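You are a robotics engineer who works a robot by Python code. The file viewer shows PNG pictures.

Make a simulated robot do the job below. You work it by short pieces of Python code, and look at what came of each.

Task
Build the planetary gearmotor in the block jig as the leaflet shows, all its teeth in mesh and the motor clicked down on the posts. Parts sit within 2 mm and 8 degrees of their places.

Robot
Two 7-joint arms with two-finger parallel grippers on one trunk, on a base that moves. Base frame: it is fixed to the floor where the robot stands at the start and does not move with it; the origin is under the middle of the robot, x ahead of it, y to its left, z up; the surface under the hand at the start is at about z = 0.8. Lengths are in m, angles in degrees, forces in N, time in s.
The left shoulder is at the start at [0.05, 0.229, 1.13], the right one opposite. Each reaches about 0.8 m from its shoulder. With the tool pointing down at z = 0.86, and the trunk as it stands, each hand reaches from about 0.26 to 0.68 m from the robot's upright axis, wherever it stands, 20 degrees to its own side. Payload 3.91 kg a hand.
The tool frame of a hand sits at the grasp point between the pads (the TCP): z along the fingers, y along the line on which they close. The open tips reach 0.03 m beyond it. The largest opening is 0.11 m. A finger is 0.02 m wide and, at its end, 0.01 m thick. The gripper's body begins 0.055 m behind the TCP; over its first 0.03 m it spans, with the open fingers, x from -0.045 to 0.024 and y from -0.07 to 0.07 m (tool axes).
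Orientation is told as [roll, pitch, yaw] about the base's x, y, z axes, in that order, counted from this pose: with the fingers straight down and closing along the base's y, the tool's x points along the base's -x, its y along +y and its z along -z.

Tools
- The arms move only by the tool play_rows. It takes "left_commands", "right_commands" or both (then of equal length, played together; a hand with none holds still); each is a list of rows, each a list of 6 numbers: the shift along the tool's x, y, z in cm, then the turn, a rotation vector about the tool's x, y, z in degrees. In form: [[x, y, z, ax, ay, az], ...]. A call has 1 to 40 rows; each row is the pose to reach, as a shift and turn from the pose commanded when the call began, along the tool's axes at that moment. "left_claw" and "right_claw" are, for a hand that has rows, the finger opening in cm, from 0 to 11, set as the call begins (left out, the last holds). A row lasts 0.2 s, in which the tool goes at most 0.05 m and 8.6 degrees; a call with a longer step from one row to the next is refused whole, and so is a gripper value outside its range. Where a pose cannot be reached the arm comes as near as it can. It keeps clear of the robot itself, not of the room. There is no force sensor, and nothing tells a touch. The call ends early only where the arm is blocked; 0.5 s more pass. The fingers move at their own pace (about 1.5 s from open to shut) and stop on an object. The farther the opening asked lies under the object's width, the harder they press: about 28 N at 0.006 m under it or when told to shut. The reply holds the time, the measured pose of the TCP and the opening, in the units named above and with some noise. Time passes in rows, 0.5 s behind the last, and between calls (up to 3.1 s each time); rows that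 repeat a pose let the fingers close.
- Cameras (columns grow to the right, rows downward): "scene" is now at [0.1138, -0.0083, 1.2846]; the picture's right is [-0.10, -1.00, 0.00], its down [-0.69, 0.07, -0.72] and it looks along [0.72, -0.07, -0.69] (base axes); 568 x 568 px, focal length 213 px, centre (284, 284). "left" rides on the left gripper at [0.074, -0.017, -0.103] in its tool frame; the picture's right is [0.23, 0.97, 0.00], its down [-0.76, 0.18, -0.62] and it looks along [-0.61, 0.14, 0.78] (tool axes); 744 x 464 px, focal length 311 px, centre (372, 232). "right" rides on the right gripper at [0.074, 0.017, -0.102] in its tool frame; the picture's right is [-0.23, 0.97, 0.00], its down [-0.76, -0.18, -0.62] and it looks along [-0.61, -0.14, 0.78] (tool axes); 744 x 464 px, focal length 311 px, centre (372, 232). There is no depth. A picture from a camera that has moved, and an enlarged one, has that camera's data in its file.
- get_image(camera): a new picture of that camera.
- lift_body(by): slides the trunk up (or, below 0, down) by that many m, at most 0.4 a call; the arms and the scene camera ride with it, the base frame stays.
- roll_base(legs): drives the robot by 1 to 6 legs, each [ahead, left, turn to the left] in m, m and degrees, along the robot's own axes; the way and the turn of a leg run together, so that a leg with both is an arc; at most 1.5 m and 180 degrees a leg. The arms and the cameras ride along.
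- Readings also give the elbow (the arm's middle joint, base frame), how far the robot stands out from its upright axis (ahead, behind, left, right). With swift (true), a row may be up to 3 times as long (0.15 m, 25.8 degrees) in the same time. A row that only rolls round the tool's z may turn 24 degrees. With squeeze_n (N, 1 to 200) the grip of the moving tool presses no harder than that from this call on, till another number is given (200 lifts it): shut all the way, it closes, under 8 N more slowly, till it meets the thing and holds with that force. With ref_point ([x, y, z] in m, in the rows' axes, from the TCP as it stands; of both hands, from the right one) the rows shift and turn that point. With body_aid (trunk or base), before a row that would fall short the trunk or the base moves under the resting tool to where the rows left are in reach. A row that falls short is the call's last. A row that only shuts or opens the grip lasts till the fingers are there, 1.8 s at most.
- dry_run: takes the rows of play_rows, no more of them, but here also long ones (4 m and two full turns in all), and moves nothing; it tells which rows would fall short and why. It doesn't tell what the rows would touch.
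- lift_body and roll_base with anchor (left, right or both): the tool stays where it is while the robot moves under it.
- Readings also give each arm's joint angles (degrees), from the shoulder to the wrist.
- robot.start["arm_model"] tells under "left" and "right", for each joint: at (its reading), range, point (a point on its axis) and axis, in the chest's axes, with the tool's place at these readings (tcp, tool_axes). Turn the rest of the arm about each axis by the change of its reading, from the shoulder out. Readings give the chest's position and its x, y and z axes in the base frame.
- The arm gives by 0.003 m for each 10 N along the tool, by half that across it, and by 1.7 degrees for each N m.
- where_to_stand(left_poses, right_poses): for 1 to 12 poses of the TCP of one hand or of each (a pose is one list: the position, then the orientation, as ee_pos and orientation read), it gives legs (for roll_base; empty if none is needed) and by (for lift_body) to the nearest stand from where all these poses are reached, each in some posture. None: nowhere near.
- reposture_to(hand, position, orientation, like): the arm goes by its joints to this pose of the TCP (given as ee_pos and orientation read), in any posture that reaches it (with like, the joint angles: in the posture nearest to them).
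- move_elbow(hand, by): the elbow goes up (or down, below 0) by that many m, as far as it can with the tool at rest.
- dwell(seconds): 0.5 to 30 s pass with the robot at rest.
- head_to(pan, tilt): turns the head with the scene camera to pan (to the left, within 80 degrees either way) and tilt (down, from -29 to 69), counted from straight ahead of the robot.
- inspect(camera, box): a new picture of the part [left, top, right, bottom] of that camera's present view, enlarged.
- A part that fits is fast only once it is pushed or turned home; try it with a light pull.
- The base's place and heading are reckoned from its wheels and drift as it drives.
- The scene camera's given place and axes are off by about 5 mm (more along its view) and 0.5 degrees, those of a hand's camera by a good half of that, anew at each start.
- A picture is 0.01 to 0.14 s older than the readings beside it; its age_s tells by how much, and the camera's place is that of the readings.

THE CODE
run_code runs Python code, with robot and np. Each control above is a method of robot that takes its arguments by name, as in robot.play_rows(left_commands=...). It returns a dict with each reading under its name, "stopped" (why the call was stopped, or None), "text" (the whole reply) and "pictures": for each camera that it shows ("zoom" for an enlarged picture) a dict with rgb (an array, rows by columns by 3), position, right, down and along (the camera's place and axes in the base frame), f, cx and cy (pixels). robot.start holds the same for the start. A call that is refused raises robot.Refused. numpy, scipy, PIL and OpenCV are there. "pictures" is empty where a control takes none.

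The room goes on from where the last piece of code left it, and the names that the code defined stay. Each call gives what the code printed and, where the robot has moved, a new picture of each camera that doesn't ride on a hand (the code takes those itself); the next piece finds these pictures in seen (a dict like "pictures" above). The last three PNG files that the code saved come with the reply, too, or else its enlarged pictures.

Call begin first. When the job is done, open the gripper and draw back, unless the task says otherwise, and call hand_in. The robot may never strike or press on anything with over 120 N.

Request:
begin()

```text
The code runs in /workdir/runs/start0.
time: 0.0
left_ee_pos: [0.3809, 0.1679, 1.1517]
left_orientation: [-0.1, 0.0, 0.1]
left_gripper_width: 0.1099
left_joint angles: [106.6, 41.2, -69.8, 106.4, -67.3, 115.2, -107.3]
left_elbow: [0.2832, 0.4193, 1.2069]
right_ee_pos: [0.3702, -0.1907, 1.0733]
right_orientation: [0.0, 0.0, 0.0]
right_gripper_width: 0.1101
right_joint angles: [87.8, 46.9, -60.5, 117.9, -77.5, 115.2, -106.6]
right_elbow: [0.2782, -0.442, 1.1336]
trunk travel left (down, up): [-0.35, 0.153]
robot x, y, heading: [-0.0003, 0.0008, -0.1]
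stands out: [0.426, 0.295, 0.487, 0.513]
chest position: [-0.0001, 0.0002, 1.1299]
chest axes: [[1.0, 0.0, 0.0], [0.0, 1.0, 0.0], [0.0, 0.0, 1.0]]
head pan, tilt: [-5.6, 43.8]
at 0 s; pictures: scene
```

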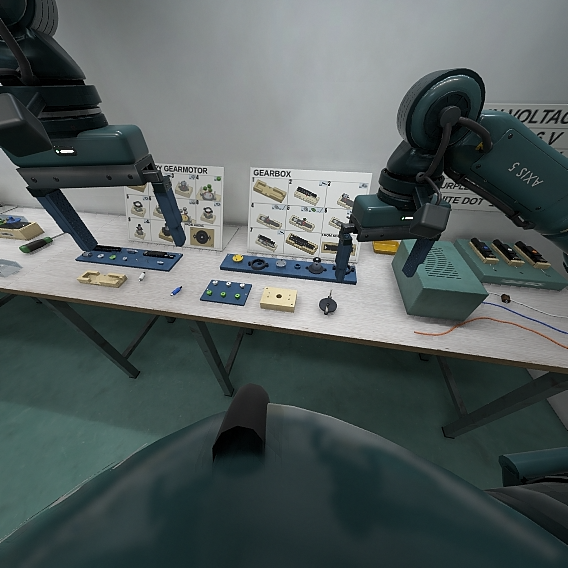

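```python
from PIL import Image
def save(p, name):
    Image.fromarray(np.asarray(p['rgb']).astype('uint8')).save(name)
r=robot.inspect(camera='scene', box=[120,155,230,265]); save(r['pictures']['zoom'],'a.png')
r=robot.inspect(camera='scene', box=[245,155,375,285]); save(r['pictures']['zoom'],'b.png')
r=robot.inspect(camera='scene', box=[190,200,370,340]); save(r['pictures']['zoom'],'c.png')
print(r['text'])
print(robot.start.keys())
print(robot.start['arm_model'])
```

```text
3.16 times; it has an f, cx and cy of its own
dict_keys(['stopped', 'text', 'time', 'left_ee_pos', 'left_orientation', 'left_gripper_width', 'left_joint angles', 'left_elbow', 'right_ee_pos', 'right_orientation', 'right_gripper_width', 'right_joint angles', 'right_elbow', 'trunk travel left (down, up)', 'robot x, y, heading', 'stands out', 'chest position', 'chest axes', 'head pan, tilt', 'pictures', 'arm_model'])
{'left': {'at': [106.61, 41.18, -69.81, 106.45, -67.3, 115.16, -107.3], 'range': [[-66.0, 170.0], [-23.0, 147.0], [-147.0, 147.0], [2.0, 144.0], [-164.0, 164.0], [-115.0, 115.0], [-172.0, 172.0]], 'point': [[0.05, 0.1646, 0.0], [0.05, 0.229, 0.0], [0.1171, 0.2902, 0.02], [0.2835, 0.419, 0.0769], [0.3259, 0.3447, 0.1247], [0.3808, 0.1684, 0.2116], [0.3809, 0.1684, 0.1566]], 'axis': [[0.0, -1.0, 0.0], [-0.2859, 0.0, 0.9583], [-0.7212, -0.6584, -0.2152], [0.4861, -0.2598, -0.8344], [-0.2691, 0.8639, -0.4257], [0.9546, 0.2978, 0.0009], [-0.001, 0.0003, 1.0]], 'slides': [False, False, False, False, False, False, False], 'tcp': [0.381, 0.1684, 0.0216], 'tool_axes': [[-1.0, -0.0005, -0.001], [-0.0005, 1.0, -0.0003], [0.001, -0.0003, -1.0]]}, 'right': {'at': [87.82, 46.9, -60.53, 117.92, -77.5, 115.16, -106.56], 'range': [[-66.0, 170.0], [-23.0, 147.0], [-147.0, 147.0], [2.0, 144.0], [-164.0, 164.0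], [-115.0, 115.0], [-172.0, 172.0]], 'point': [[0.05, -0.1646, 0.0], [0.05, -0.229, 0.0], [0.1135, -0.2969, -0.0024], [0.2747, -0.4434, 0.0013], [0.3177, -0.3675, 0.046], [0.3704, -0.1905, 0.1328], [0.3704, -0.1905, 0.0778]], 'axis': [[0.0, -1.0, 0.0], [-0.038, 0.0, -0.9993], [0.6828, -0.7301, -0.026], [-0.3258, -0.3362, 0.8836], [0.2581, 0.8675, 0.4252], [-0.9585, 0.2851, 0.0], [0.0, 0.0, -1.0]], 'slides': [False, False, False, False, False, False, False], 'tcp': [0.3704, -0.1905, -0.0572], 'tool_axes': [[-1.0, 0.0001, 0.0], [0.0001, 1.0, 0.0], [0.0, 0.0, -1.0]]}}
at 0 s; pictures: a.png, b.png, c.png
```

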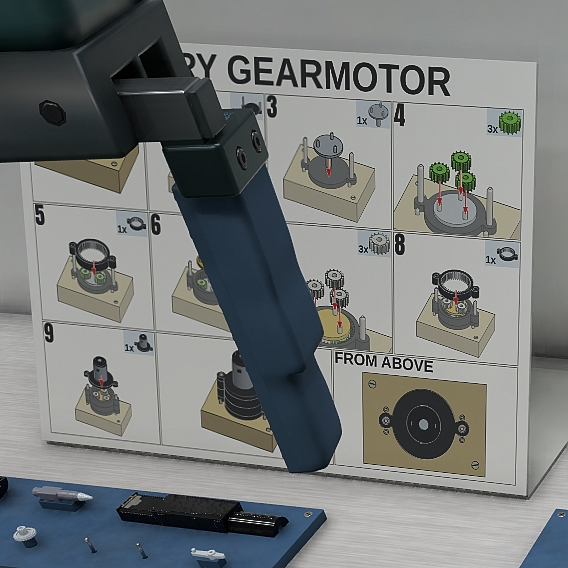

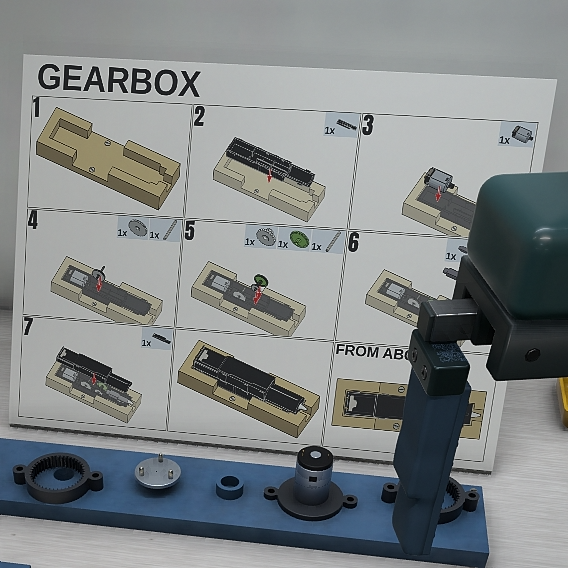

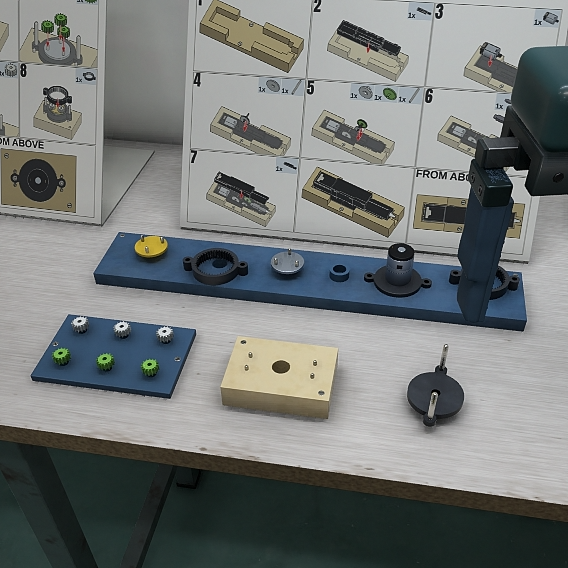

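```python
from scipy.spatial.transform import Rotation as Rot
import cv2
def ray(p,u,v):
    d=np.array(p['along'])+np.array(p['right'])*(u-p['cx'])/p['f']+np.array(p['down'])*(v-p['cy'])/p['f']
    return np.array(p['position']),d
def onz(p,u,v,z):
    o,d=ray(p,u,v); return o+d*(z-o[2])/d[2]
def proj(p,X):
    X=np.asarray(X,float)-np.array(p['position'])
    zz=X@np.array(p['along'])
    return np.stack([p['cx']+p['f']*(X@np.array(p['right']))/zz, p['cy']+p['f']*(X@np.array(p['down']))/zz],-1)
zc=r['pictures']['zoom']
print({k:v for k,v in zc.items() if k!='rgb'})
for n,(u,v) in dict(jig=(281,367),base=(436,395),g1=(61,356),g3=(150,368),w1=(80,324),yel=(151,246),ring1=(215,265),car=(288,262),sp=(339,271),mot=(397,282),ring2=(490,282)).items():
    print(n,onz(zc,u,v,0.82).round(3))
l=robot.get_image(camera='left'); save(l['pictures']['left'],'a.png')
rr=robot.get_image(camera='right'); save(rr['pictures']['right'],'b.png')
print(l['text']); print({k:v for k,v in l['pictures']['left'].items() if k!='rgb'})
```

```text
{'position': array([ 0.1138, -0.0083,  1.2846]), 'right': array([-0.0978, -0.9952,  0.    ]), 'down': array([-0.6886,  0.0676, -0.722 ]), 'along': array([ 0.7185, -0.0706, -0.6919]), 'f': 673.3, 'cx': 296.6, 'cy': 328.2, 'age_s': 0.047}
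jig [ 0.545 -0.036  0.82 ]
base [ 0.497 -0.173  0.82 ]
g1 [0.58  0.172 0.82 ]
g3 [0.556 0.087 0.82 ]
w1 [0.624 0.16  0.82 ]
yel [0.748 0.097 0.82 ]
ring1 [0.706 0.024 0.82 ]
car [ 0.703 -0.057  0.82 ]
sp [ 0.682 -0.111  0.82 ]
mot [ 0.657 -0.17   0.82 ]
ring2 [ 0.647 -0.269  0.82 ]
taken
{'position': array([0.3081, 0.1518, 1.2537]), 'right': array([-2.279e-01,  9.737e-01,  2.000e-04]), 'down': array([0.7614, 0.1781, 0.6234]), 'along': array([ 0.607 ,  0.1422, -0.7819]), 'f': 310.9, 'cx': 372.0, 'cy': 232.0, 'age_s': 0.02}
at 0 s; pictures: a.png, b.png
```

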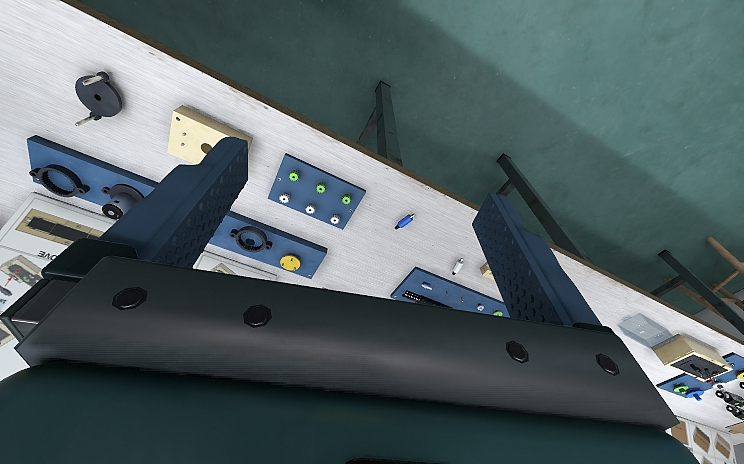

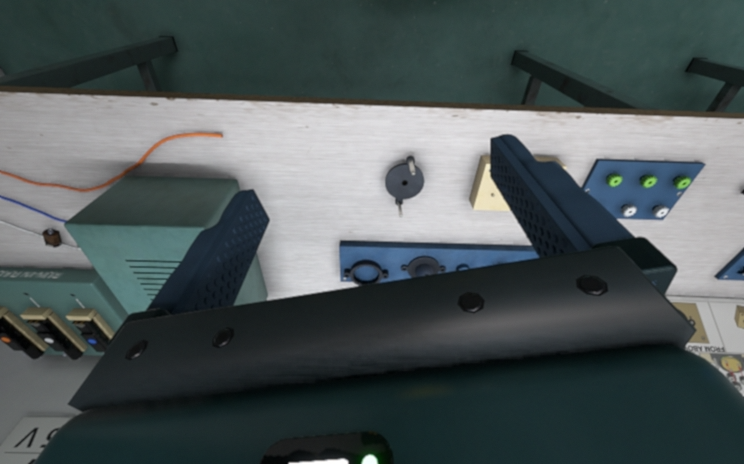

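```python
R0=np.diag([-1.,1,-1])
def ori2R(o): return Rot.from_euler('xyz',o,degrees=True).as_matrix()@R0
def R2ori(R): return Rot.from_matrix(R@R0.T).as_euler('xyz',degrees=True)
last=dict(robot.start)
CMD={h:[np.array(last[h+'_ee_pos'],float),ori2R(last[h+'_orientation'])] for h in('left','right')}
def meas(h,r=None):
    r=r or last
    return np.array(r[h+'_ee_pos'],float), ori2R(r[h+'_orientation'])
def resync(h):
    CMD[h]=list(meas(h))
def rows_for(h,poses):
    p0,Rc=CMD[h]; rows=[]
    for p,R in poses:
        d=Rc.T@(np.asarray(p)-p0)*100
        rv=Rot.from_matrix(Rc.T@R).as_rotvec(degrees=True)
        rows.append([float(x) for x in list(d)+list(rv)])
    return rows
def interp(pa,Ra,pb,Rb,step=0.03,astep=6,n=None):
    rv=Rot.from_matrix(Ra.T@Rb).as_rotvec()
    if n is None:
        n=int(max(1,np.ceil(np.linalg.norm(pb-pa)/step),np.ceil(np.degrees(np.linalg.norm(rv))/astep)))
    return [(pa+(pb-pa)*k/n, Ra@Rot.from_rotvec(rv*k/n).as_matrix()) for k in range(1,n+1)]
def play(h,poses,claw=None,verbose=True,**kw):
    global last
    while poses:
        chunk,poses=poses[:40],poses[40:]
        a={h+'_commands':rows_for(h,chunk)}
        if claw is not None: a[h+'_claw']=claw
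        a.update(kw)
        r=robot.play_rows(**a); last=r
        CMD[h]=[np.array(chunk[-1][0],float),chunk[-1][1]]
        if r['stopped']:
            print('STOPPED',r['stopped']); print(r['text']); break
    if verbose: st(h)
    return r
def st(h):
    p,R=meas(h)
    print(h,'t',last['time'],'pos',p.round(4),'ori',last[h+'_orientation'],'w',last[h+'_gripper_width'],'err mm',((p-CMD[h][0])*1000).round(1),'deg',Rot.from_matrix(R@CMD[h][1].T).as_rotvec(degrees=True).round(2))
def go(h,p=None,o=None,R=None,claw=None,step=0.03,astep=6,hold=0,d=None,**kw):
    pa,Ra=CMD[h]
    pb=pa.copy() if p is None else np.array(p,float)
    if d is not None: pb=pb+np.array(d,float)
    Rb=R if R is not None else (Ra if o is None else ori2R(o))
    ps=interp(pa,Ra,pb,Rb,step,astep)
    ps+= [ps[-1]]*hold
    return play(h,ps,claw,**kw)
def img(cam,name=None):
    p=robot.get_image(camera=cam)['pictures'][cam]
    if name: save(p,name)
    return p
def zoom(cam,box,name=None):
    p=robot.inspect(camera=cam,box=[int(b) for b in box])['pictures']['zoom']
    if name: save(p,name)
    return p
r=go('left',p=[0.33,0.36,1.12],o=[0,0,0])
print(r['text']); print(r['pictures'].keys())
z=zoom('scene',[120,158,230,258],'a.png')
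z=zoom('scene',[122,172,177,227],'b.png')
z=zoom('scene',[170,172,225,227],'c.png')
```

```text
left t 1.9 pos [0.3302 0.3602 1.1202] ori [-0.2, 0.0, 0.1] w 0.1099 err mm [0.2 0.2 0.2] deg [-0.2 -0.   0.1]
time: 1.9
left_ee_pos: [0.3302, 0.3602, 1.1202]
left_orientation: [-0.2, 0.0, 0.1]
left_gripper_width: 0.1099
left_joint angles: [122.1, 78.3, -89.4, 116.0, -68.6, 115.2, -137.5]
left_elbow: [0.1194, 0.5271, 1.1769]
right_ee_pos: [0.3702, -0.1907, 1.073]
right_orientation: [0.0, 0.0, 0.0]
right_gripper_width: 0.1101
right_joint angles: [87.7, 47.0, -60.6, 118.0, -77.6, 115.0, -106.6]
right_elbow: [0.2733, -0.4433, 1.1308]
left joints allow a turn about the tool's z of: [30.0, -310.0]
trunk travel left (down, up): [-0.35, 0.153]
robot x, y, heading: [-0.0003, 0.0008, -0.1]
stands out: [0.415, 0.295, 0.59, 0.513]
chest position: [0.0003, -0.0018, 1.1312]
chest axes: [[1.0, 0.0, -0.0001], [0.0, 1.0, 0.0001], [0.0001, -0.0001, 1.0]]
head pan, tilt: [-5.6, 43.8]
dict_keys([])
at 2 s; pictures: scene, a.png, b.png, c.png
```

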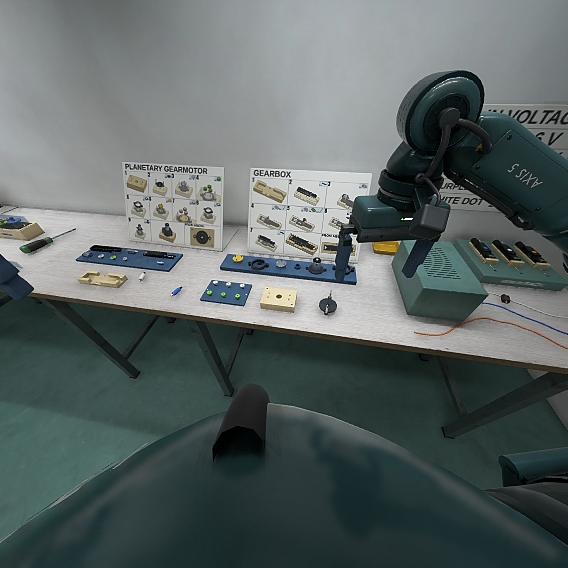

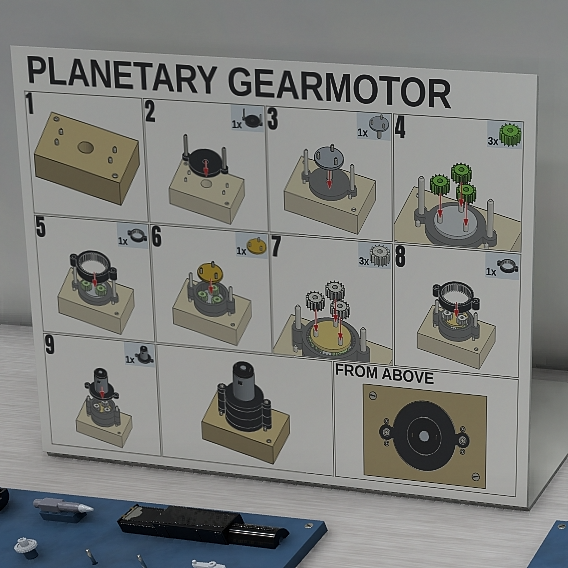

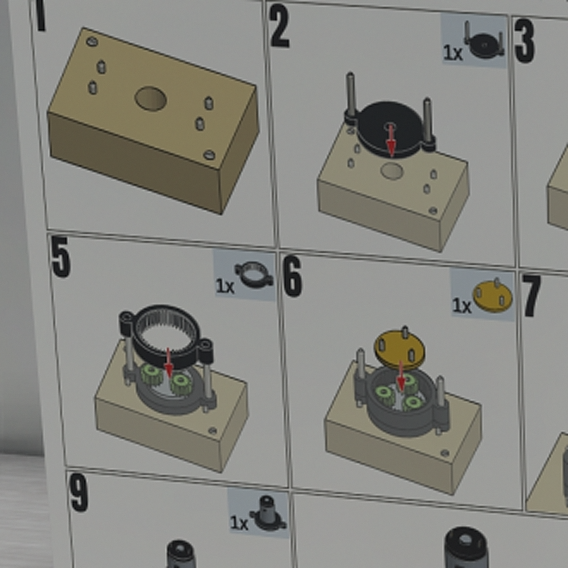

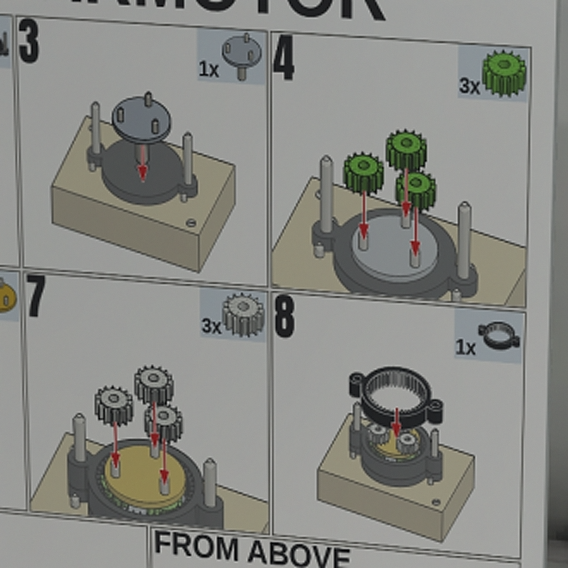

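```python
sc=img('scene')
for uv in [(30,294),(170,313),(400,343),(560,364)]:
    print(uv,onz(sc,*uv,0.8).round(3))
for uv in [(113,346),(134,376),(230,394),(447,433)]:
    print('leg',uv,onz(sc,*uv,0.0).round(3))
z=zoom('scene',[125,205,180,260],'a.png')
z=zoom('scene',[175,205,230,260],'b.png')
z=zoom('scene',[255,275,345,325],'c.png')
```

```text
(30, 294) [0.651 0.739 0.8  ]
(170, 313) [0.53  0.281 0.8  ]
(400, 343) [ 0.373 -0.331  0.8  ]
(560, 364) [ 0.282 -0.681  0.8  ]
leg (113, 346) [0.965 1.056 0.   ]
leg (134, 376) [0.742 0.835 0.   ]
leg (230, 394) [0.583 0.253 0.   ]
leg (447, 433) [ 0.289 -0.851  0.   ]
at 2 s; pictures: a.png, b.png, c.png
```

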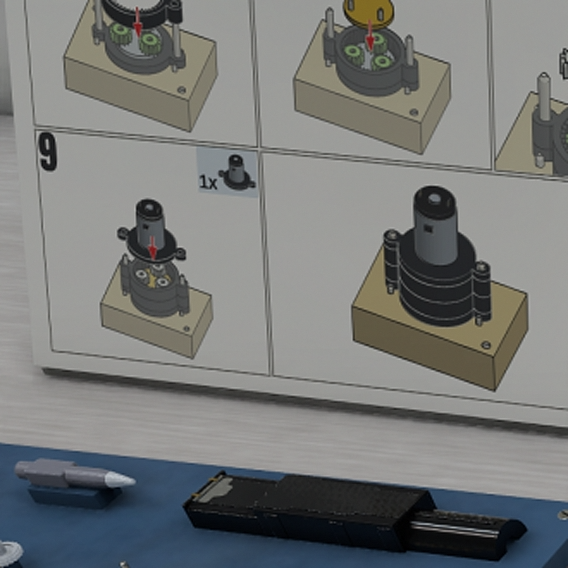

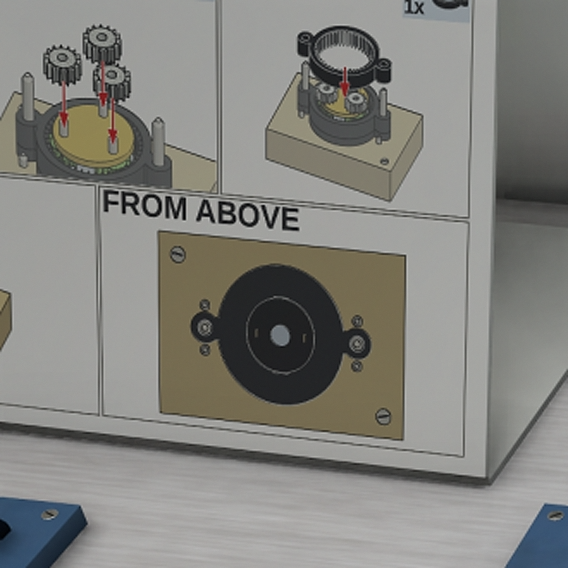

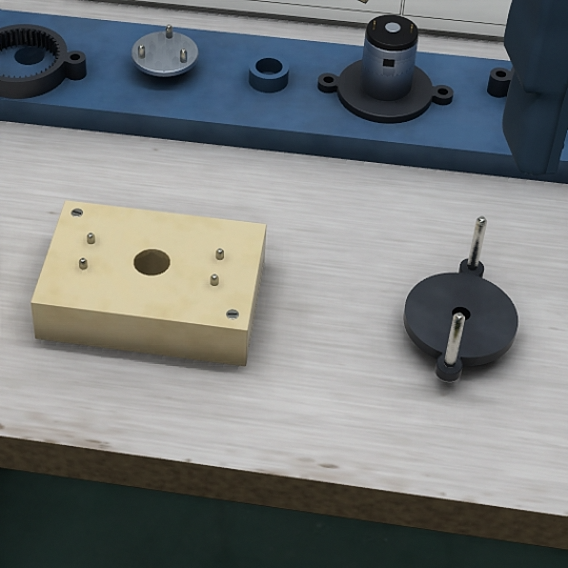

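```python
r=go('right',p=[0.28,-0.36,1.10],o=[0,0,0])
r=robot.roll_base(legs=[[0,0,-14.4],[0.11,-0.03,0]]); last=r
print(r['text'])
resync('left'); resync('right')
```

```text
right t 4.1 pos [ 0.283  -0.3604  1.0985] ori [0.0, 0.0, 0.0] w 0.1101 err mm [ 3.  -0.4 -1.5] deg [0. 0. 0.]
time: 6.5
left_ee_pos: [0.5064, 0.2093, 1.1198]
left_orientation: [0.0, -0.1, -14.6]
left_gripper_width: 0.1099
left_joint angles: [121.5, 78.8, -89.8, 116.7, -69.2, 114.5, -137.5]
left_elbow: [0.3428, 0.427, 1.1784]
right_ee_pos: [0.278, -0.4762, 1.0987]
right_orientation: [0.0, 0.1, -14.5]
right_gripper_width: 0.1101
right_joint angles: [100.5, 87.2, -66.8, 127.4, -67.5, 115.8, -134.5]
right_elbow: [0.0376, -0.5992, 1.1494]
trunk travel left (down, up): [-0.357, 0.146]
robot x, y, heading: [0.0984, -0.0568, -14.4]
stands out: [0.378, 0.295, 0.591, 0.601]
chest position: [0.0969, -0.0563, 1.1388]
chest axes: [[0.968, -0.2509, -0.0003], [0.2509, 0.968, 0.0002], [0.0003, -0.0003, 1.0]]
head pan, tilt: [-5.6, 43.8]
at 6 s; pictures: scene
```

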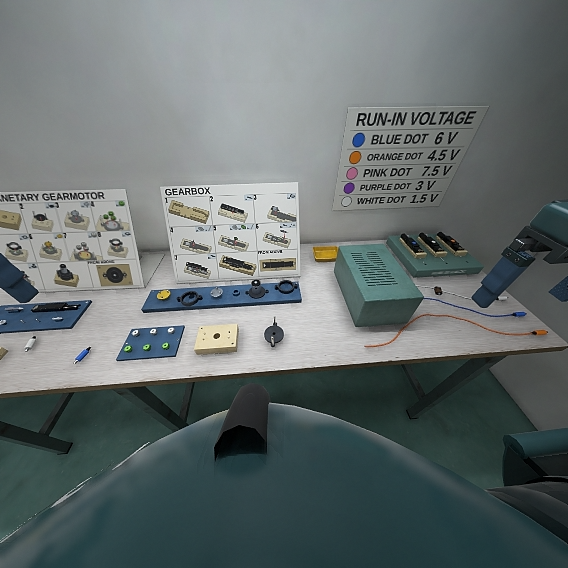

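```python
YB=-14.4
RB=Rot.from_euler('z',YB,degrees=True).as_matrix()
def b2w(u,v,z): return RB@np.array([u,v,z],float)
def w2b(p): return np.asarray(p,float)@RB
def Rb(yaw=0,pitch=0,roll=0): return ori2R([roll,pitch,yaw+YB])
robot.head_to(pan=15,tilt=48)
r=go('left',p=b2w(0.53,0.10,0.93),R=Rb(0),hold=2)
print(r['text'])
p=img('left','a.png')
for i in range(4):
    r=robot.dwell(seconds=0.5); print(r['left_ee_pos'],r['left_orientation'],r['chest position'],r['robot x, y, heading'])
    p=img('left'); print(p['position'],p['along'],p['right'])
```

```text
left t 10.5 pos [ 0.539  -0.0354  0.9307] ori [0.0, -0.1, -14.6] w 0.1099 err mm [ 0.8 -0.5  0.7] deg [-0.03 -0.1  -0.2 ]
time: 10.5
left_ee_pos: [0.539, -0.0354, 0.9307]
left_orientation: [0.0, -0.1, -14.6]
left_gripper_width: 0.1099
left_joint angles: [96.4, 38.1, -101.5, 109.3, -87.7, 81.3, -109.4]
left_elbow: [0.4923, 0.259, 1.1663]
right_ee_pos: [0.2782, -0.476, 1.0991]
right_orientation: [0.0, 0.1, -14.5]
right_gripper_width: 0.1101
right_joint angles: [100.2, 87.5, -67.0, 127.7, -67.9, 115.3, -134.6]
right_elbow: [0.0379, -0.5999, 1.1542]
left joints allow a turn about the tool's z of: [60.0, -280.0]
trunk travel left (down, up): [-0.357, 0.146]
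robot x, y, heading: [0.0989, -0.057, -14.4]
stands out: [0.467, 0.295, 0.468, 0.601]
chest position: [0.097, -0.0568, 1.1406]
chest axes: [[0.968, -0.2508, 0.0002], [0.2508, 0.968, -0.0002], [-0.0001, 0.0002, 1.0]]
head pan, tilt: [15.0, 48.0]
[0.5392, -0.0356, 0.9309] [0.0, -0.2, -14.6] [0.0971, -0.0571, 1.1406] [0.0989, -0.0571, -14.4]
[ 0.4639 -0.033   1.0325] [ 0.6245 -0.0147 -0.7809] [2.370e-02 9.997e-01 2.000e-04]
[0.5391, -0.0356, 0.9308] [0.0, -0.2, -14.6] [0.0971, -0.0571, 1.1406] [0.0989, -0.0571, -14.4]
[ 0.4639 -0.033   1.0324] [ 0.6242 -0.0145 -0.7812] [2.380e-02 9.997e-01 5.000e-04]
[0.5391, -0.0357, 0.9308] [0.0, -0.2, -14.6] [0.0971, -0.0571, 1.1406] [0.0989, -0.0571, -14.4]
[ 0.4639 -0.033   1.0324] [ 0.6241 -0.0145 -0.7812] [2.390e-02 9.997e-01 6.000e-04]
[0.5391, -0.0357, 0.9308] [0.0, -0.2, -14.6] [0.0971, -0.0571, 1.1406] [0.0989, -0.0571, -14.4]
[ 0.4639 -0.033   1.0324] [ 0.6242 -0.0145 -0.7812] [2.390e-02 9.997e-01 6.000e-04]
at 12 s; pictures: scene, a.png
```

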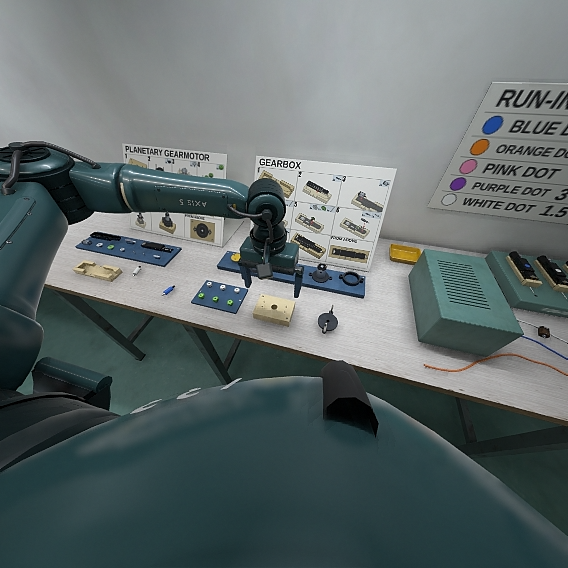

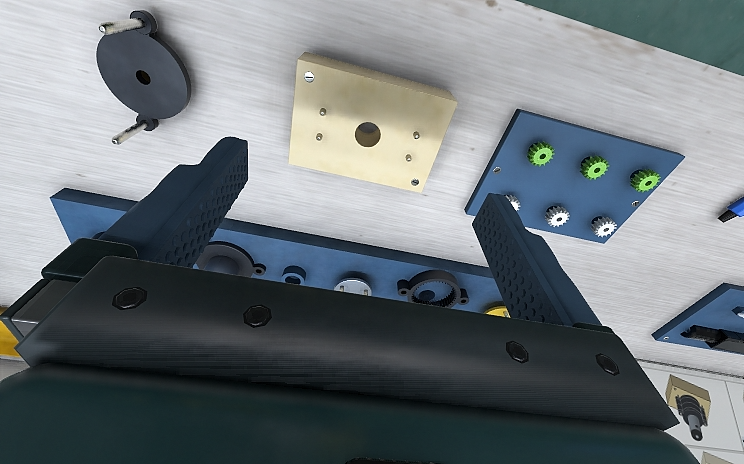

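```python
pT,RT=meas('left',r)
def camR(p): return np.stack([p['right'],p['down'],p['along']],1).astype(float)
CAM_T=RT.T@(np.array(p['position'])-pT); CAM_R=RT.T@camR(p)
print(CAM_T,CAM_R)
def lookpose(X,yaw,pitch,dist,uv=(372,150),roll=0):
    R=Rb(yaw,pitch,roll)
    d=np.array([(uv[0]-372)/310.9,(uv[1]-232)/310.9,1]); d/=np.linalg.norm(d)
    return np.asarray(X)-R@(CAM_T+CAM_R@d*dist),R
def zoom_at(cam,X,half,name=None,p=None):
    p=p or img(cam)
    if 'fix' in globals(): p=fix(p,cam)
    c=proj(p,X); H,W=p['rgb'].shape[:2]
    hw=half; hh=half*H/W
    cx=np.clip(c[0],hw,W-hw); cy=np.clip(c[1],hh,H-hh)
    return zoom(cam,[round(cx-hw),round(cy-hh),round(cx+hw),round(cy+hh)],name)
JIG=onz(p,368,134,0.825); print(JIG,w2b(JIG))
views=[]
pp,R=lookpose(JIG,0,0,0.19,(372,170)); print(w2b(pp))
go('left',p=pp,R=R,hold=3)
f=img('left','a.png'); z=zoom_at('left',JIG,120,'b.png',p=f); views.append((f,z))
print({k:v for k,v in z.items() if k!='rgb'}, z['rgb'].shape)
pp,R=lookpose(JIG,0,25,0.20,(372,150)); print(w2b(pp))
go('left',p=pp,R=R,hold=3)
f=img('left'); z=zoom_at('left',JIG,120,'c.png',p=f); views.append((f,z))
print(last['text'])
```

```text
[ 0.07309722 -0.0163428  -0.10185578] [[ 0.228862   -0.76262313 -0.60496847]
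 [ 0.97344332  0.17855126  0.14330991]
 [-0.00139889 -0.62174174  0.78331651]]
[ 0.54400378 -0.03753902  0.825     ] [0.53624848 0.09892858 0.825     ]
[0.52495909 0.09520296 0.89220329]
left t 13.6 pos [ 0.5328 -0.0377  0.8916] ori [0.0, -0.1, -14.6] w 0.1099 err mm [ 0.7  0.6 -0.6] deg [-0.03 -0.1  -0.2 ]
{'position': array([ 0.4565, -0.0355,  0.9934]), 'right': array([ 0.0234,  0.9997, -0.0013]), 'down': array([ 0.7805, -0.0175,  0.6249]), 'along': array([ 0.6246, -0.0157, -0.7807]), 'f': 963.8, 'cx': 372.0, 'cy': 422.6, 'age_s': 0.035} (464, 744, 3)
[0.56609491 0.0966643  0.90083075]
left t 15.3 pos [ 0.5716 -0.0475  0.9003] ori [0.0, 25.0, -14.4] w 0.1099 err mm [-0.7 -0.3 -0.5] deg [ 0.  0. -0.]
time: 15.3
left_ee_pos: [0.5716, -0.0475, 0.9003]
left_orientation: [0.0, 25.0, -14.4]
left_gripper_width: 0.1099
left_joint angles: [88.2, 25.7, -99.9, 76.9, -69.6, 95.2, -129.6]
left_elbow: [0.5092, 0.1958, 1.1308]
right_ee_pos: [0.2783, -0.4763, 1.0989]
right_orientation: [0.0, 0.1, -14.5]
right_gripper_width: 0.1101
right_joint angles: [100.2, 87.5, -67.0, 127.7, -67.9, 115.3, -134.6]
right_elbow: [0.0379, -0.5999, 1.1542]
left joints allow a turn about the tool's z of: [40.0, -320.0]
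trunk travel left (down, up): [-0.357, 0.146]
robot x, y, heading: [0.0989, -0.0571, -14.4]
stands out: [0.596, 0.295, 0.413, 0.601]
chest position: [0.0972, -0.0571, 1.1406]
chest axes: [[0.968, -0.2509, -0.0001], [0.2509, 0.968, 0.0], [0.0, -0.0001, 1.0]]
head pan, tilt: [15.0, 48.0]
at 15 s; pictures: scene, a.png, b.png, c.png
```

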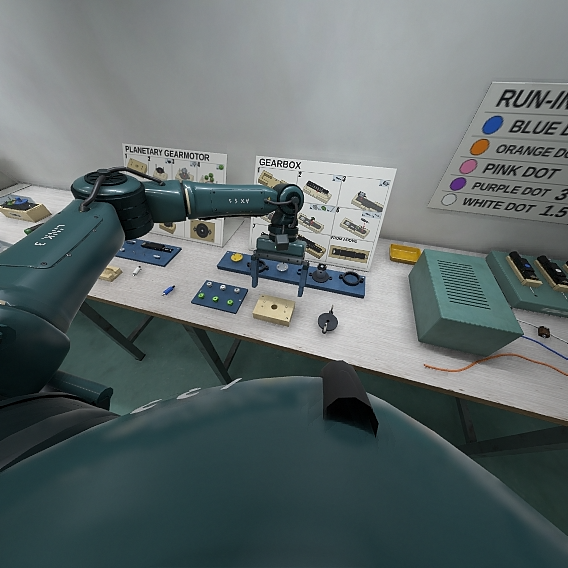

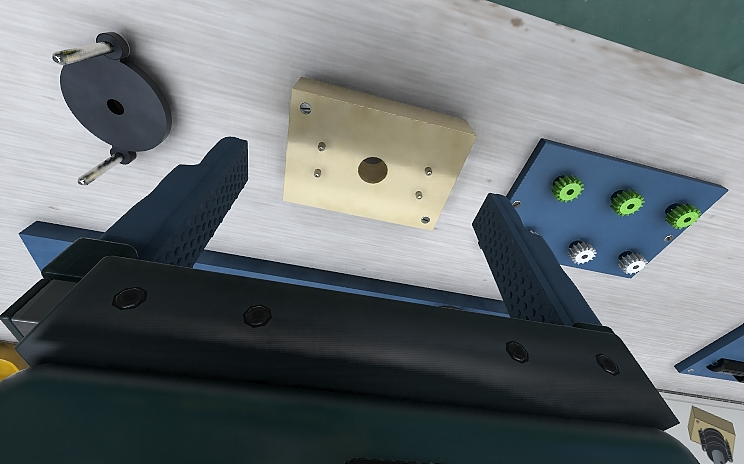

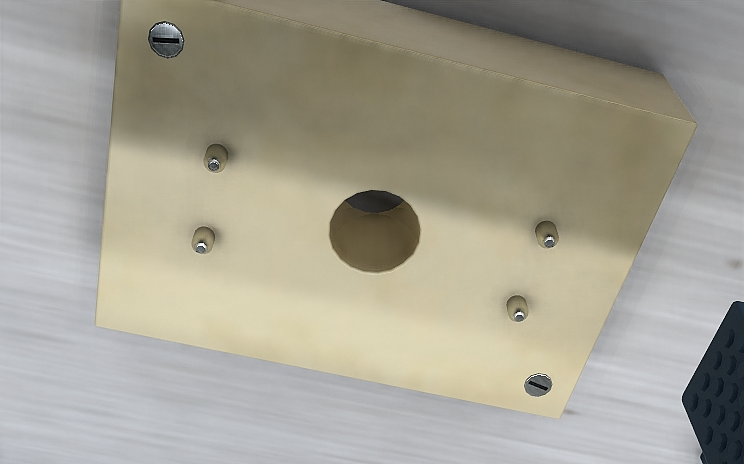

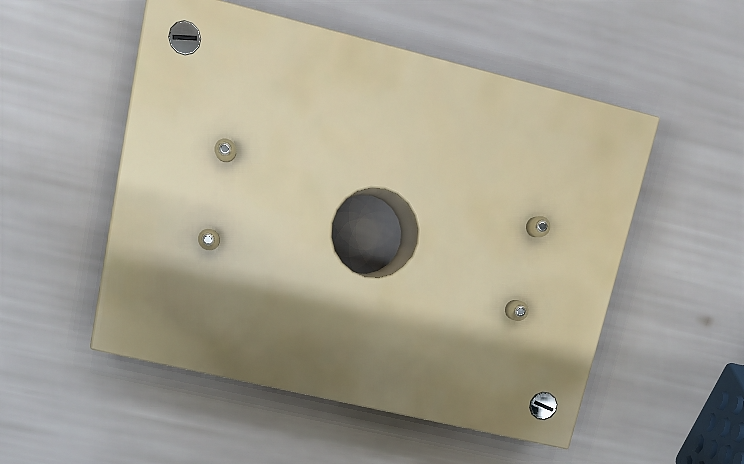

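```python
def grab(X,half=135):
    f=img('left'); z=zoom_at('left',X,half,p=f); return f,z
specs=[(-30,10,0.21,(372,120)),(0,0,0.22,(200,90)),(0,0,0.23,(560,100)),(45,0,0.20,(372,170)),(90,0,0.19,(372,180)),(90,0,0.26,(372,90)),(90,15,0.2,(372,200)),(135,0,0.2,(372,160))]
for s in specs:
    pp,R=lookpose(JIG,s[0],s[1],s[2],s[3]); print(s,w2b(pp).round(3))
    if pp[2]<0.888: pp[2]=0.888
    r=go('left',p=pp,R=R,hold=3)
    if r['stopped']: break
    views.append(grab(JIG))
print(last['text'])
def sheet(ims,name,cols=3,scale=0.5):
    ims=[cv2.resize(np.asarray(i['rgb'] if isinstance(i,dict) else i).astype('uint8'),None,fx=scale,fy=scale,interpolation=cv2.INTER_AREA) for i in ims]
    h=max(i.shape[0] for i in ims); w=max(i.shape[1] for i in ims)
    rows=(len(ims)+cols-1)//cols
    S=np.zeros((rows*h,cols*w,3),'uint8')
    for k,i in enumerate(ims): S[(k//cols)*h:(k//cols)*h+i.shape[0],(k%cols)*w:(k%cols)*w+i.shape[1]]=i
    Image.fromarray(S).save(name)
sheet([v[1] for v in views[2:]],'a.png')
```

```text
(-30, 10, 0.21, (372, 120)) [0.558 0.087 0.919]
left t 17.2 pos [ 0.5626 -0.0539  0.9181] ori [-0.1, 10.2, -44.5] w 0.1099 err mm [ 0.5  0.3 -1.2] deg [ 0.07  0.21 -0.08]
(0, 0, 0.22, (200, 90)) [0.541 0.2   0.914]
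left t 19.1 pos [0.5742 0.0603 0.915 ] ori [-0.2, 0.1, -14.3] w 0.1099 err mm [0.5 0.6 0.9] deg [-0.17  0.15  0.1 ]
(0, 0, 0.23, (560, 100)) [ 0.583 -0.006  0.917]
left t 21.4 pos [ 0.5626 -0.1516  0.917 ] ori [-0.2, 0.2, -14.3] w 0.1099 err mm [-0.5 -0.7  0.3] deg [-0.14  0.24  0.1 ]
(45, 0, 0.2, (372, 170)) [0.529 0.084 0.901]
left t 23.7 pos [ 0.5328 -0.0496  0.902 ] ori [-0.1, 0.0, 30.7] w 0.1099 err mm [-0.1  0.1  0.9] deg [-0.09 -0.05  0.1 ]
(90, 0, 0.19, (372, 180)) [0.541 0.083 0.889]
left t 26.0 pos [ 0.5456 -0.0542  0.8911] ori [0.1, -0.1, 75.8] w 0.1099 err mm [0.9 0.4 1.7] deg [0.12 0.07 0.2 ]
(90, 0, 0.26, (372, 90)) [0.535 0.111 0.976]
left t 27.5 pos [ 0.5462 -0.0251  0.9751] ori [0.1, 0.0, 75.7] w 0.1099 err mm [ 0.8 -0.  -0.5] deg [0.02 0.1  0.1 ]
(90, 15, 0.2, (372, 200)) [0.545 0.086 0.898]
left t 28.8 pos [ 0.5502 -0.0526  0.8972] ori [0.1, 14.9, 75.6] w 0.1099 err mm [ 1.3 -0.1 -0.4] deg [ 0.12  0.07 -0.03]
(135, 0, 0.2, (372, 160)) [0.546 0.094 0.904]
left t 31.1 pos [ 0.5534 -0.0447  0.905 ] ori [0.1, -0.1, 120.9] w 0.1099 err mm [ 1.1 -0.   1.2] deg [0.03 0.14 0.3 ]
time: 31.1
left_ee_pos: [0.5534, -0.0447, 0.905]
left_orientation: [0.1, -0.1, 120.9]
left_gripper_width: 0.1099
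left_joint angles: [94.6, 35.7, -103.2, 104.8, -88.9, 79.0, 24.0]
left_elbow: [0.4981, 0.2476, 1.1522]
right_ee_pos: [0.2782, -0.4763, 1.0989]
right_orientation: [0.0, 0.1, -14.5]
right_gripper_width: 0.1101
right_joint angles: [101.3, 87.0, -67.2, 127.2, -67.2, 116.2, -134.3]
right_elbow: [0.0401, -0.5972, 1.1483]
left joints allow a turn about the tool's z of: [190.0, -140.0]
trunk travel left (down, up): [-0.357, 0.146]
robot x, y, heading: [0.0989, -0.0571, -14.4]
stands out: [0.529, 0.295, 0.458, 0.601]
chest position: [0.0981, -0.0586, 1.1352]
chest axes: [[0.968, -0.2509, 0.0], [0.2509, 0.968, 0.0], [0.0, 0.0, 1.0]]
head pan, tilt: [15.0, 48.0]
at 31 s; pictures: scene, a.png
```

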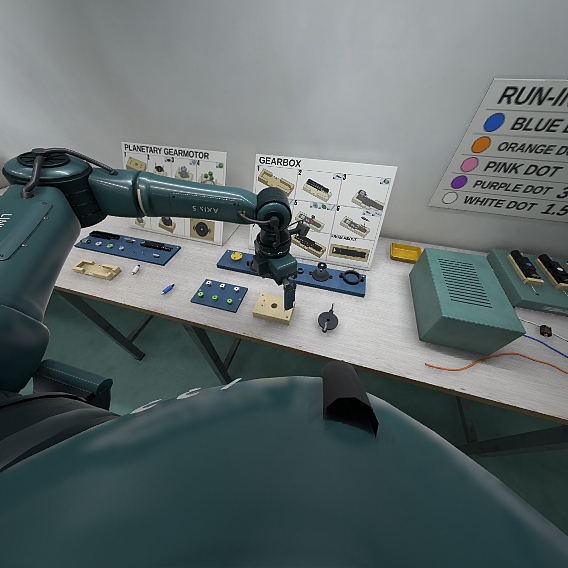

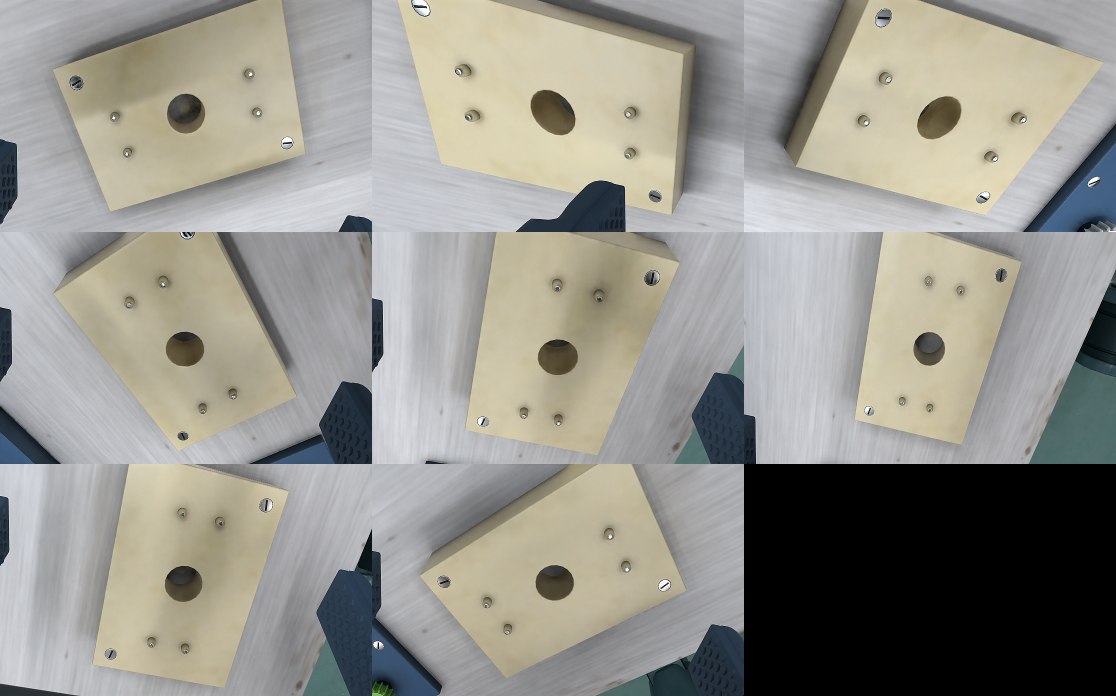

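```python
from scipy.optimize import least_squares
from scipy import ndimage as ndi
def B2W(P): return np.asarray(P,float)@RB.T
def samp(p,P,im=None):
    uv=proj(p,B2W(P)); im=np.asarray(p['rgb'],np.float32) if im is None else im
    sh=uv.shape[:-1]; uv=uv.reshape(-1,2)-0.5
    if im.ndim==2: return ndi.map_coordinates(im,[uv[:,1],uv[:,0]],order=1,mode='constant',cval=np.nan).reshape(sh)
    return np.stack([ndi.map_coordinates(im[...,c],[uv[:,1],uv[:,0]],order=1,mode='constant',cval=np.nan) for c in range(3)],-1).reshape(sh+(3,))
def ortho(p,c,half,n=600):
    g=(np.arange(n)+0.5-n/2)*2*half/n
    P=np.zeros((n,n,3)); P[...,0]=c[0]-g[:,None]; P[...,1]=c[1]-g[None,:]; P[...,2]=c[2]
    return np.nan_to_num(samp(p,P)).clip(0,255).astype('uint8')
def circ_edges(p,c,r,dr,na=90,sign=0,amask=None,sig=1.5):
    a=np.arange(na)*2*np.pi/na; rs=np.linspace(r-dr,r+dr,61)
    P=np.zeros((na,61,3)); P[...,0]=c[0]+np.cos(a)[:,None]*rs; P[...,1]=c[1]+np.sin(a)[:,None]*rs; P[...,2]=c[2]
    I=samp(p,P); G=ndi.gaussian_filter1d(I,sig,axis=1,order=1)
    g=np.linalg.norm(G,axis=2) if sign==0 else sign*G.mean(2)
    ok=np.isfinite(g).all(1); g=np.nan_to_num(g)
    k=g[:,1:-1].argmax(1)+1; i=np.arange(na)
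    den=g[i,k-1]-2*g[i,k]+g[i,k+1]; off=np.where(den<-1e-9,0.5*(g[i,k-1]-g[i,k+1])/np.where(den<-1e-9,den,-1),0).clip(-1,1)
    rr=rs[k]+off*(rs[1]-rs[0])
    if amask is not None: ok&=amask(np.degrees(a))
    return np.stack([c[0]+rr*np.cos(a),c[1]+rr*np.sin(a)],1)[ok], g[i,k][ok]
def fit_circ(p,c,r,dr=0.001,fixr=False,iters=3,**kw):
    c=np.array(c,float)
    for it in range(iters):
        E,g=circ_edges(p,c,r,dr,**kw)
        if len(E)<15: return None
        f=lambda x:(np.linalg.norm(E-x[:2],axis=1)-(r if fixr else x[2]))*1000
        s=least_squares(f,[c[0],c[1],r],loss='cauchy',f_scale=0.1)
        c[:2]=s.x[:2]
        if not fixr: r=s.x[2]
        dr=max(dr*0.6,0.0004)
    return c,r,np.median(np.abs(s.fun)),len(E)
def find_circ(p,c,r,search=0.004,res=0.0002,sign=0):
    n=int(2*(r+search+0.001)/res); half=n*res/2
    O=ortho(p,c,half,n).astype(np.float32); O=cv2.GaussianBlur(O,(0,0),1.0)
    gx=cv2.Sobel(O,cv2.CV_32F,1,0); gy=cv2.Sobel(O,cv2.CV_32F,0,1)
    m=int(search/res); best=np.zeros((2*m+1,2*m+1)); o=np.arange(-m,m+1)
    for a in np.arange(48)*np.pi/24:
        y=np.round(n/2-0.5+o+np.sin(a)*r/res).astype(int); x=np.round(n/2-0.5+o+np.cos(a)*r/res).astype(int)
        G=gx[np.ix_(y,x)]*np.cos(a)+gy[np.ix_(y,x)]*np.sin(a)
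        best+=np.sqrt(np.linalg.norm(G,axis=2)) if sign==0 else np.sign(sign*G.mean(2))*np.sqrt(np.abs(G.mean(2)))
    iy,ix=np.unravel_index(best.argmax(),best.shape)
    return np.array([c[0]-o[iy]*res,c[1]-o[ix]*res,c[2]])
z=views[1][1]
H0=w2b(onz(z,375,232,0.825)); S1=w2b(onz(z,184,38,0.825)); S2=w2b(onz(z,543,405,0.825))
print(fit_circ(z,H0,0.009),fit_circ(z,S1,0.0032),fit_circ(z,S2,0.0032))
obs=[]
for k,(f,z) in enumerate(views):
    out=[]
    for j,(c,r_) in enumerate([(H0,0.009),(S1,0.0032),(S2,0.0032)]):
        q=proj(z,B2W(c))
        if not(20<q[0]<724 and 20<q[1]<444): continue
        c1=find_circ(z,c,r_,0.006); ft=fit_circ(z,c1,r_,0.0008)
        if ft is None: continue
        out.append((j,(ft[0]*1000).round(2)[:2],round(ft[1]*1000,2),round(ft[2],3)))
        obs.append((k,j,proj(z,B2W(ft[0]))))
    print(k,out)
```

```text
(array([0.53627249, 0.09952354, 0.825     ]), np.float64(0.008687955604347273), np.float64(0.03411367586160074), 90) (array([0.50893959, 0.05701046, 0.825     ]), np.float64(0.0029340226997561065), np.float64(0.052613400381675474), 90) (array([0.56355539, 0.141875  , 0.825     ]), np.float64(0.0028799949406561258), np.float64(0.0693826978063999), 90)
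0 [(0, array([536.38,  99.26]), np.float64(8.76), np.float64(0.044)), (1, array([509.34,  56.52]), np.float64(2.89), np.float64(0.069)), (2, array([564.19, 142.22]), np.float64(2.97), np.float64(0.065))]
1 [(0, array([536.27,  99.52]), np.float64(8.69), np.float64(0.035)), (1, array([508.94,  57.01]), np.float64(2.93), np.float64(0.056)), (2, array([563.56, 141.88]), np.float64(2.88), np.float64(0.068))]
2 [(0, array([535.64,  99.36]), np.float64(8.74), np.float64(0.046)), (1, array([508.21,  56.74]), np.float64(2.92), np.float64(0.059)), (2, array([563.04, 142.09]), np.float64(2.81), np.float64(0.079))]
3 [(0, array([535.68,  96.86]), np.float64(8.72), np.float64(0.046)), (1, array([508.51,  54.32]), np.float64(2.84), np.float64(0.075)), (2, array([563.22, 139.16]), np.float64(2.95), np.float64(0.082))]
4 [(0, array([536.21, 103.13]), np.float64(8.8), np.float64(0.052)), (1, array([508.79,  60.6 ]), np.float64(2.94), np.float64(0.09)), (2, array([563.91, 146.34]), np.float64(2.95), np.float64(0.075))]
5 [(0, array([536.9 ,  99.63]), np.float64(8.81), np.float64(0.049)), (2, array([564.61, 142.67]), np.float64(2.88), np.float64(0.094))]
6 [(0, array([535.28, 103.54]), np.float64(8.9), np.float64(0.046)), (1, array([507.75,  60.61]), np.float64(2.95), np.float64(0.067)), (2, array([562.75, 146.99]), np.float64(2.93), np.float64(0.061))]
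7 [(0, array([536.73,  99.85]), np.float64(8.7), np.float64(0.039)), (1, array([509.76,  57.55]), np.float64(2.97), np.float64(0.097)), (2, array([563.63, 142.48]), np.float64(2.88), np.float64(0.088))]
8 [(0, array([536.53, 101.12]), np.float64(8.81), np.float64(0.052)), (1, array([509.18,  58.38]), np.float64(2.94), np.float64(0.059)), (2, array([564.09, 144.23]), np.float64(2.96), np.float64(0.09))]
9 [(0, array([535.6, 101.1]), np.float64(8.82), np.float64(0.055)), (1, array([507.96,  58.23]), np.float64(2.78), np.float64(0.054)), (2, array([562.93, 144.21]), np.float64(2.98), np.float64(0.13))]
at 31 s; pictures: none, as the robot has not moved
```

```python
DEL={'left':np.zeros(6),'right':np.zeros(6),'scene':np.zeros(6)}
def fixd(p,d):
    q=dict(p); R=camR(p); U,_,Vt=np.linalg.svd(R); R=U@Vt
    q['position']=np.array(p['position'])+R@d[:3]
    R2=R@Rot.from_rotvec(d[3:6]).as_matrix()
    q['right'],q['down'],q['along']=R2[:,0],R2[:,1],R2[:,2]
    return q
def res(x,obs=obs):
    out=[]
    for k,j,uv in obs:
        q=fixd(views[k][1],x[:6]); X=B2W(x[6+3*j:9+3*j])
        dist=(X-q['position'])@q['along']
        out+=list((proj(q,X)-uv)/q['f']*dist*1000)
    return np.array(out)
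x0=np.r_[np.zeros(6),H0,S1,S2]
s=least_squares(res,x0,x_scale=0.001,loss='soft_l1',f_scale=0.1)
print(s.x[:3]*1000,np.degrees(s.x[3:6]),s.x[6:].reshape(3,3)*1000)
for o,e in zip(obs,res(s.x).reshape(-1,2)): print(o[0],o[1],e.round(2))
for f,z in views: print(np.array(f['position'])-z['position'],f['age_s'],z['age_s'])
```

```text
[ 0.76793164 -1.1434098   3.61527802] [-0.05280279  0.10562864 -0.43011233] [[535.99353858  99.98534825 826.51512621]
 [509.68955944  58.31380966 826.66313825]
 [562.28529899 141.66930275 827.11203171]]
0 0 [-0.03  0.8 ]
0 1 [0.1  0.56]
0 2 [-0.08  0.76]
1 0 [-0.05 -0.17]
1 1 [-0.15 -0.25]
1 2 [0.33 0.01]
2 0 [0.14 0.02]
2 1 [0.28 0.15]
2 2 [0.1  0.11]
3 0 [-0.03 -0.08]
3 1 [-0.13 -0.2 ]
3 2 [0.05 0.01]
4 0 [-0.23 -0.2 ]
4 1 [-0.38 -0.17]
4 2 [-0.05 -0.31]
5 0 [0.15 0.79]
5 2 [0.28 0.65]
6 0 [-0.67 -2.03]
6 1 [-0.48 -2.06]
6 2 [-0.83 -2.04]
7 0 [0.31 0.  ]
7 1 [0.51 0.06]
7 2 [ 0.08 -0.15]
8 0 [-0.07  0.17]
8 1 [-0.05  0.33]
8 2 [0.17 0.04]
9 0 [-0.02  0.01]
9 1 [-0.25  0.03]
9 2 [ 0.22 -0.01]
[0. 0. 0.] 0.035 0.035
[0. 0. 0.] 0.027 0.027
[0. 0. 0.] 0.052 0.052
[0. 0. 0.] 0.043 0.043
[0. 0. 0.] 0.032 0.032
[0. 0. 0.] 0.022 0.022
[0. 0. 0.] 0.044 0.044
[0. 0. 0.] 0.038 0.038
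[0. 0. 0.] 0.032 0.032
[0. 0. 0.] 0.021 0.021
at 31 s; pictures: none, as the robot has not moved
```

```python
DEL['left']=s.x[:6].copy()
def fix(p,cam='left'):
    if p.get('fixed'): return p
    q=fixd(p,DEL[cam]); q['fixed']=True; return q
FE=s.x[6:].reshape(3,3).copy()
def dwell(t=1.0):
    global last
    last=robot.dwell(seconds=t); return last
def jigobs(z,k):
    q=fix(z); o=[]
    for j,r_ in enumerate([0.0087,0.0029,0.0029]):
        c=FE[j]; u=proj(q,B2W(c))
        if not(20<u[0]<724 and 20<u[1]<444): continue
        c1=find_circ(q,c,r_,0.003); ft=fit_circ(q,c1,r_,0.0008)
        if ft is None: continue
        o.append((k,j,proj(q,B2W(ft[0])))); print('   ',j,((ft[0]-c)*1000).round(2)[:2],end='')
    print()
    return o
JIG=B2W(FE[0])
views2=[];obs2=[]
for sp in [(90,0,0.19,(372,180)),(45,0,0.20,(372,170)),(0,0,0.19,(372,170)),(90,0,0.19,(372,180))]:
    pp,R=lookpose(JIG,*sp)
    r=go('left',p=pp,R=R,hold=3)
    for t in range(3):
        f,z=grab(JIG); print(last['left_ee_pos'],last['left_orientation'],last['chest position'],last['left_elbow'],end=''); o=jigobs(z,len(views2))
        if t<2: dwell(1.0)
    views2.append((f,z)); obs2+=o
```

```text
left t 33.4 pos [ 0.5441 -0.0541  0.891 ] ori [-0.1, -0.2, 75.8] w 0.1099 err mm [-0.6 -0.6  0.1] deg [ 0.17 -0.15  0.2 ]
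[0.5441, -0.0541, 0.891] [-0.1, -0.2, 75.8] [0.0965, -0.0571, 1.1348] [0.5024, 0.2366, 1.1464]    0 [ 0.84 -0.34]    1 [ 0.89 -0.36]    2 [ 0.77 -0.24]
[0.5441, -0.054, 0.8909] [-0.1, -0.2, 75.9] [0.0965, -0.0571, 1.1348] [0.5007, 0.2351, 1.1447]    0 [ 0.79 -0.39]    1 [ 0.84 -0.4 ]    2 [ 0.74 -0.27]
[0.5441, -0.054, 0.891] [-0.1, -0.2, 75.9] [0.0965, -0.0571, 1.1348] [0.5034, 0.2344, 1.1473]    0 [ 0.8  -0.37]    1 [ 0.87 -0.37]    2 [ 0.76 -0.27]
left t 37.7 pos [ 0.5347 -0.0498  0.9033] ori [0.1, 0.1, 30.6] w 0.1099 err mm [ 1.8 -1.2  0.7] deg [ 0.04  0.14 -0.  ]
[0.5347, -0.0498, 0.9033] [0.1, 0.1, 30.6] [0.0972, -0.0566, 1.1362] [0.4976, 0.2434, 1.1508]    0 [0.35 0.11]    2 [0.55 0.41]
[0.5348, -0.0497, 0.9033] [0.1, 0.1, 30.7] [0.0972, -0.0566, 1.1362] [0.4976, 0.2434, 1.1508]    0 [0.38 0.14]    2 [0.53 0.5 ]
[0.5347, -0.0498, 0.9033] [0.1, 0.1, 30.7] [0.0972, -0.0566, 1.1362] [0.4976, 0.2434, 1.1508]    0 [0.34 0.13]    2 [0.46 0.5 ]
left t 42.0 pos [ 0.5329 -0.0376  0.8936] ori [0.0, 0.1, -14.3] w 0.1099 err mm [ 0.7 -0.3 -0.1] deg [0.02 0.1  0.1 ]
[0.5329, -0.0376, 0.8936] [0.0, 0.1, -14.3] [0.0972, -0.0566, 1.1362] [0.4984, 0.2566, 1.1437]    0 [-0.5  0.7]    1 [-0.26  0.38]    2 [-0.38  0.95]
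[0.5329, -0.0377, 0.8937] [0.0, 0.1, -14.3] [0.0972, -0.0566, 1.1362] [0.4984, 0.2566, 1.1437]    0 [-0.49  0.64]    1 [-0.28  0.34]    2 [-0.38  0.85]
[0.5329, -0.0376, 0.8937] [0.0, 0.1, -14.3] [0.0972, -0.0566, 1.1362] [0.4984, 0.2566, 1.1437]    0 [-0.52  0.6 ]    1 [-0.28  0.33]    2 [-0.4   0.84]
left t 47.7 pos [ 0.5455 -0.0535  0.8923] ori [0.2, 0.1, 75.5] w 0.1099 err mm [0.8 0.  1.4] deg [-0.05  0.22 -0.1 ]
[0.5455, -0.0535, 0.8923] [0.2, 0.1, 75.5] [0.0963, -0.0562, 1.134] [0.5009, 0.2381, 1.1453]    0 [ 1.   -0.54]    1 [ 1.16 -0.54]    2 [ 0.87 -0.49]
[0.5455, -0.0534, 0.8923] [0.2, 0.1, 75.4] [0.0963, -0.0562, 1.134] [0.5009, 0.2381, 1.1453]    0 [ 0.96 -0.51]    1 [ 1.13 -0.49]    2 [ 0.83 -0.51]
[0.5454, -0.0534, 0.8923] [0.2, 0.1, 75.4] [0.0963, -0.0562, 1.134] [0.5009, 0.2381, 1.1453]    0 [ 1.03 -0.53]    1 [ 1.16 -0.53]    2 [ 0.9 -0.5]
at 50 s; pictures: scene, 092_zoom.png, 095_zoom.png, 098_zoom.png
```

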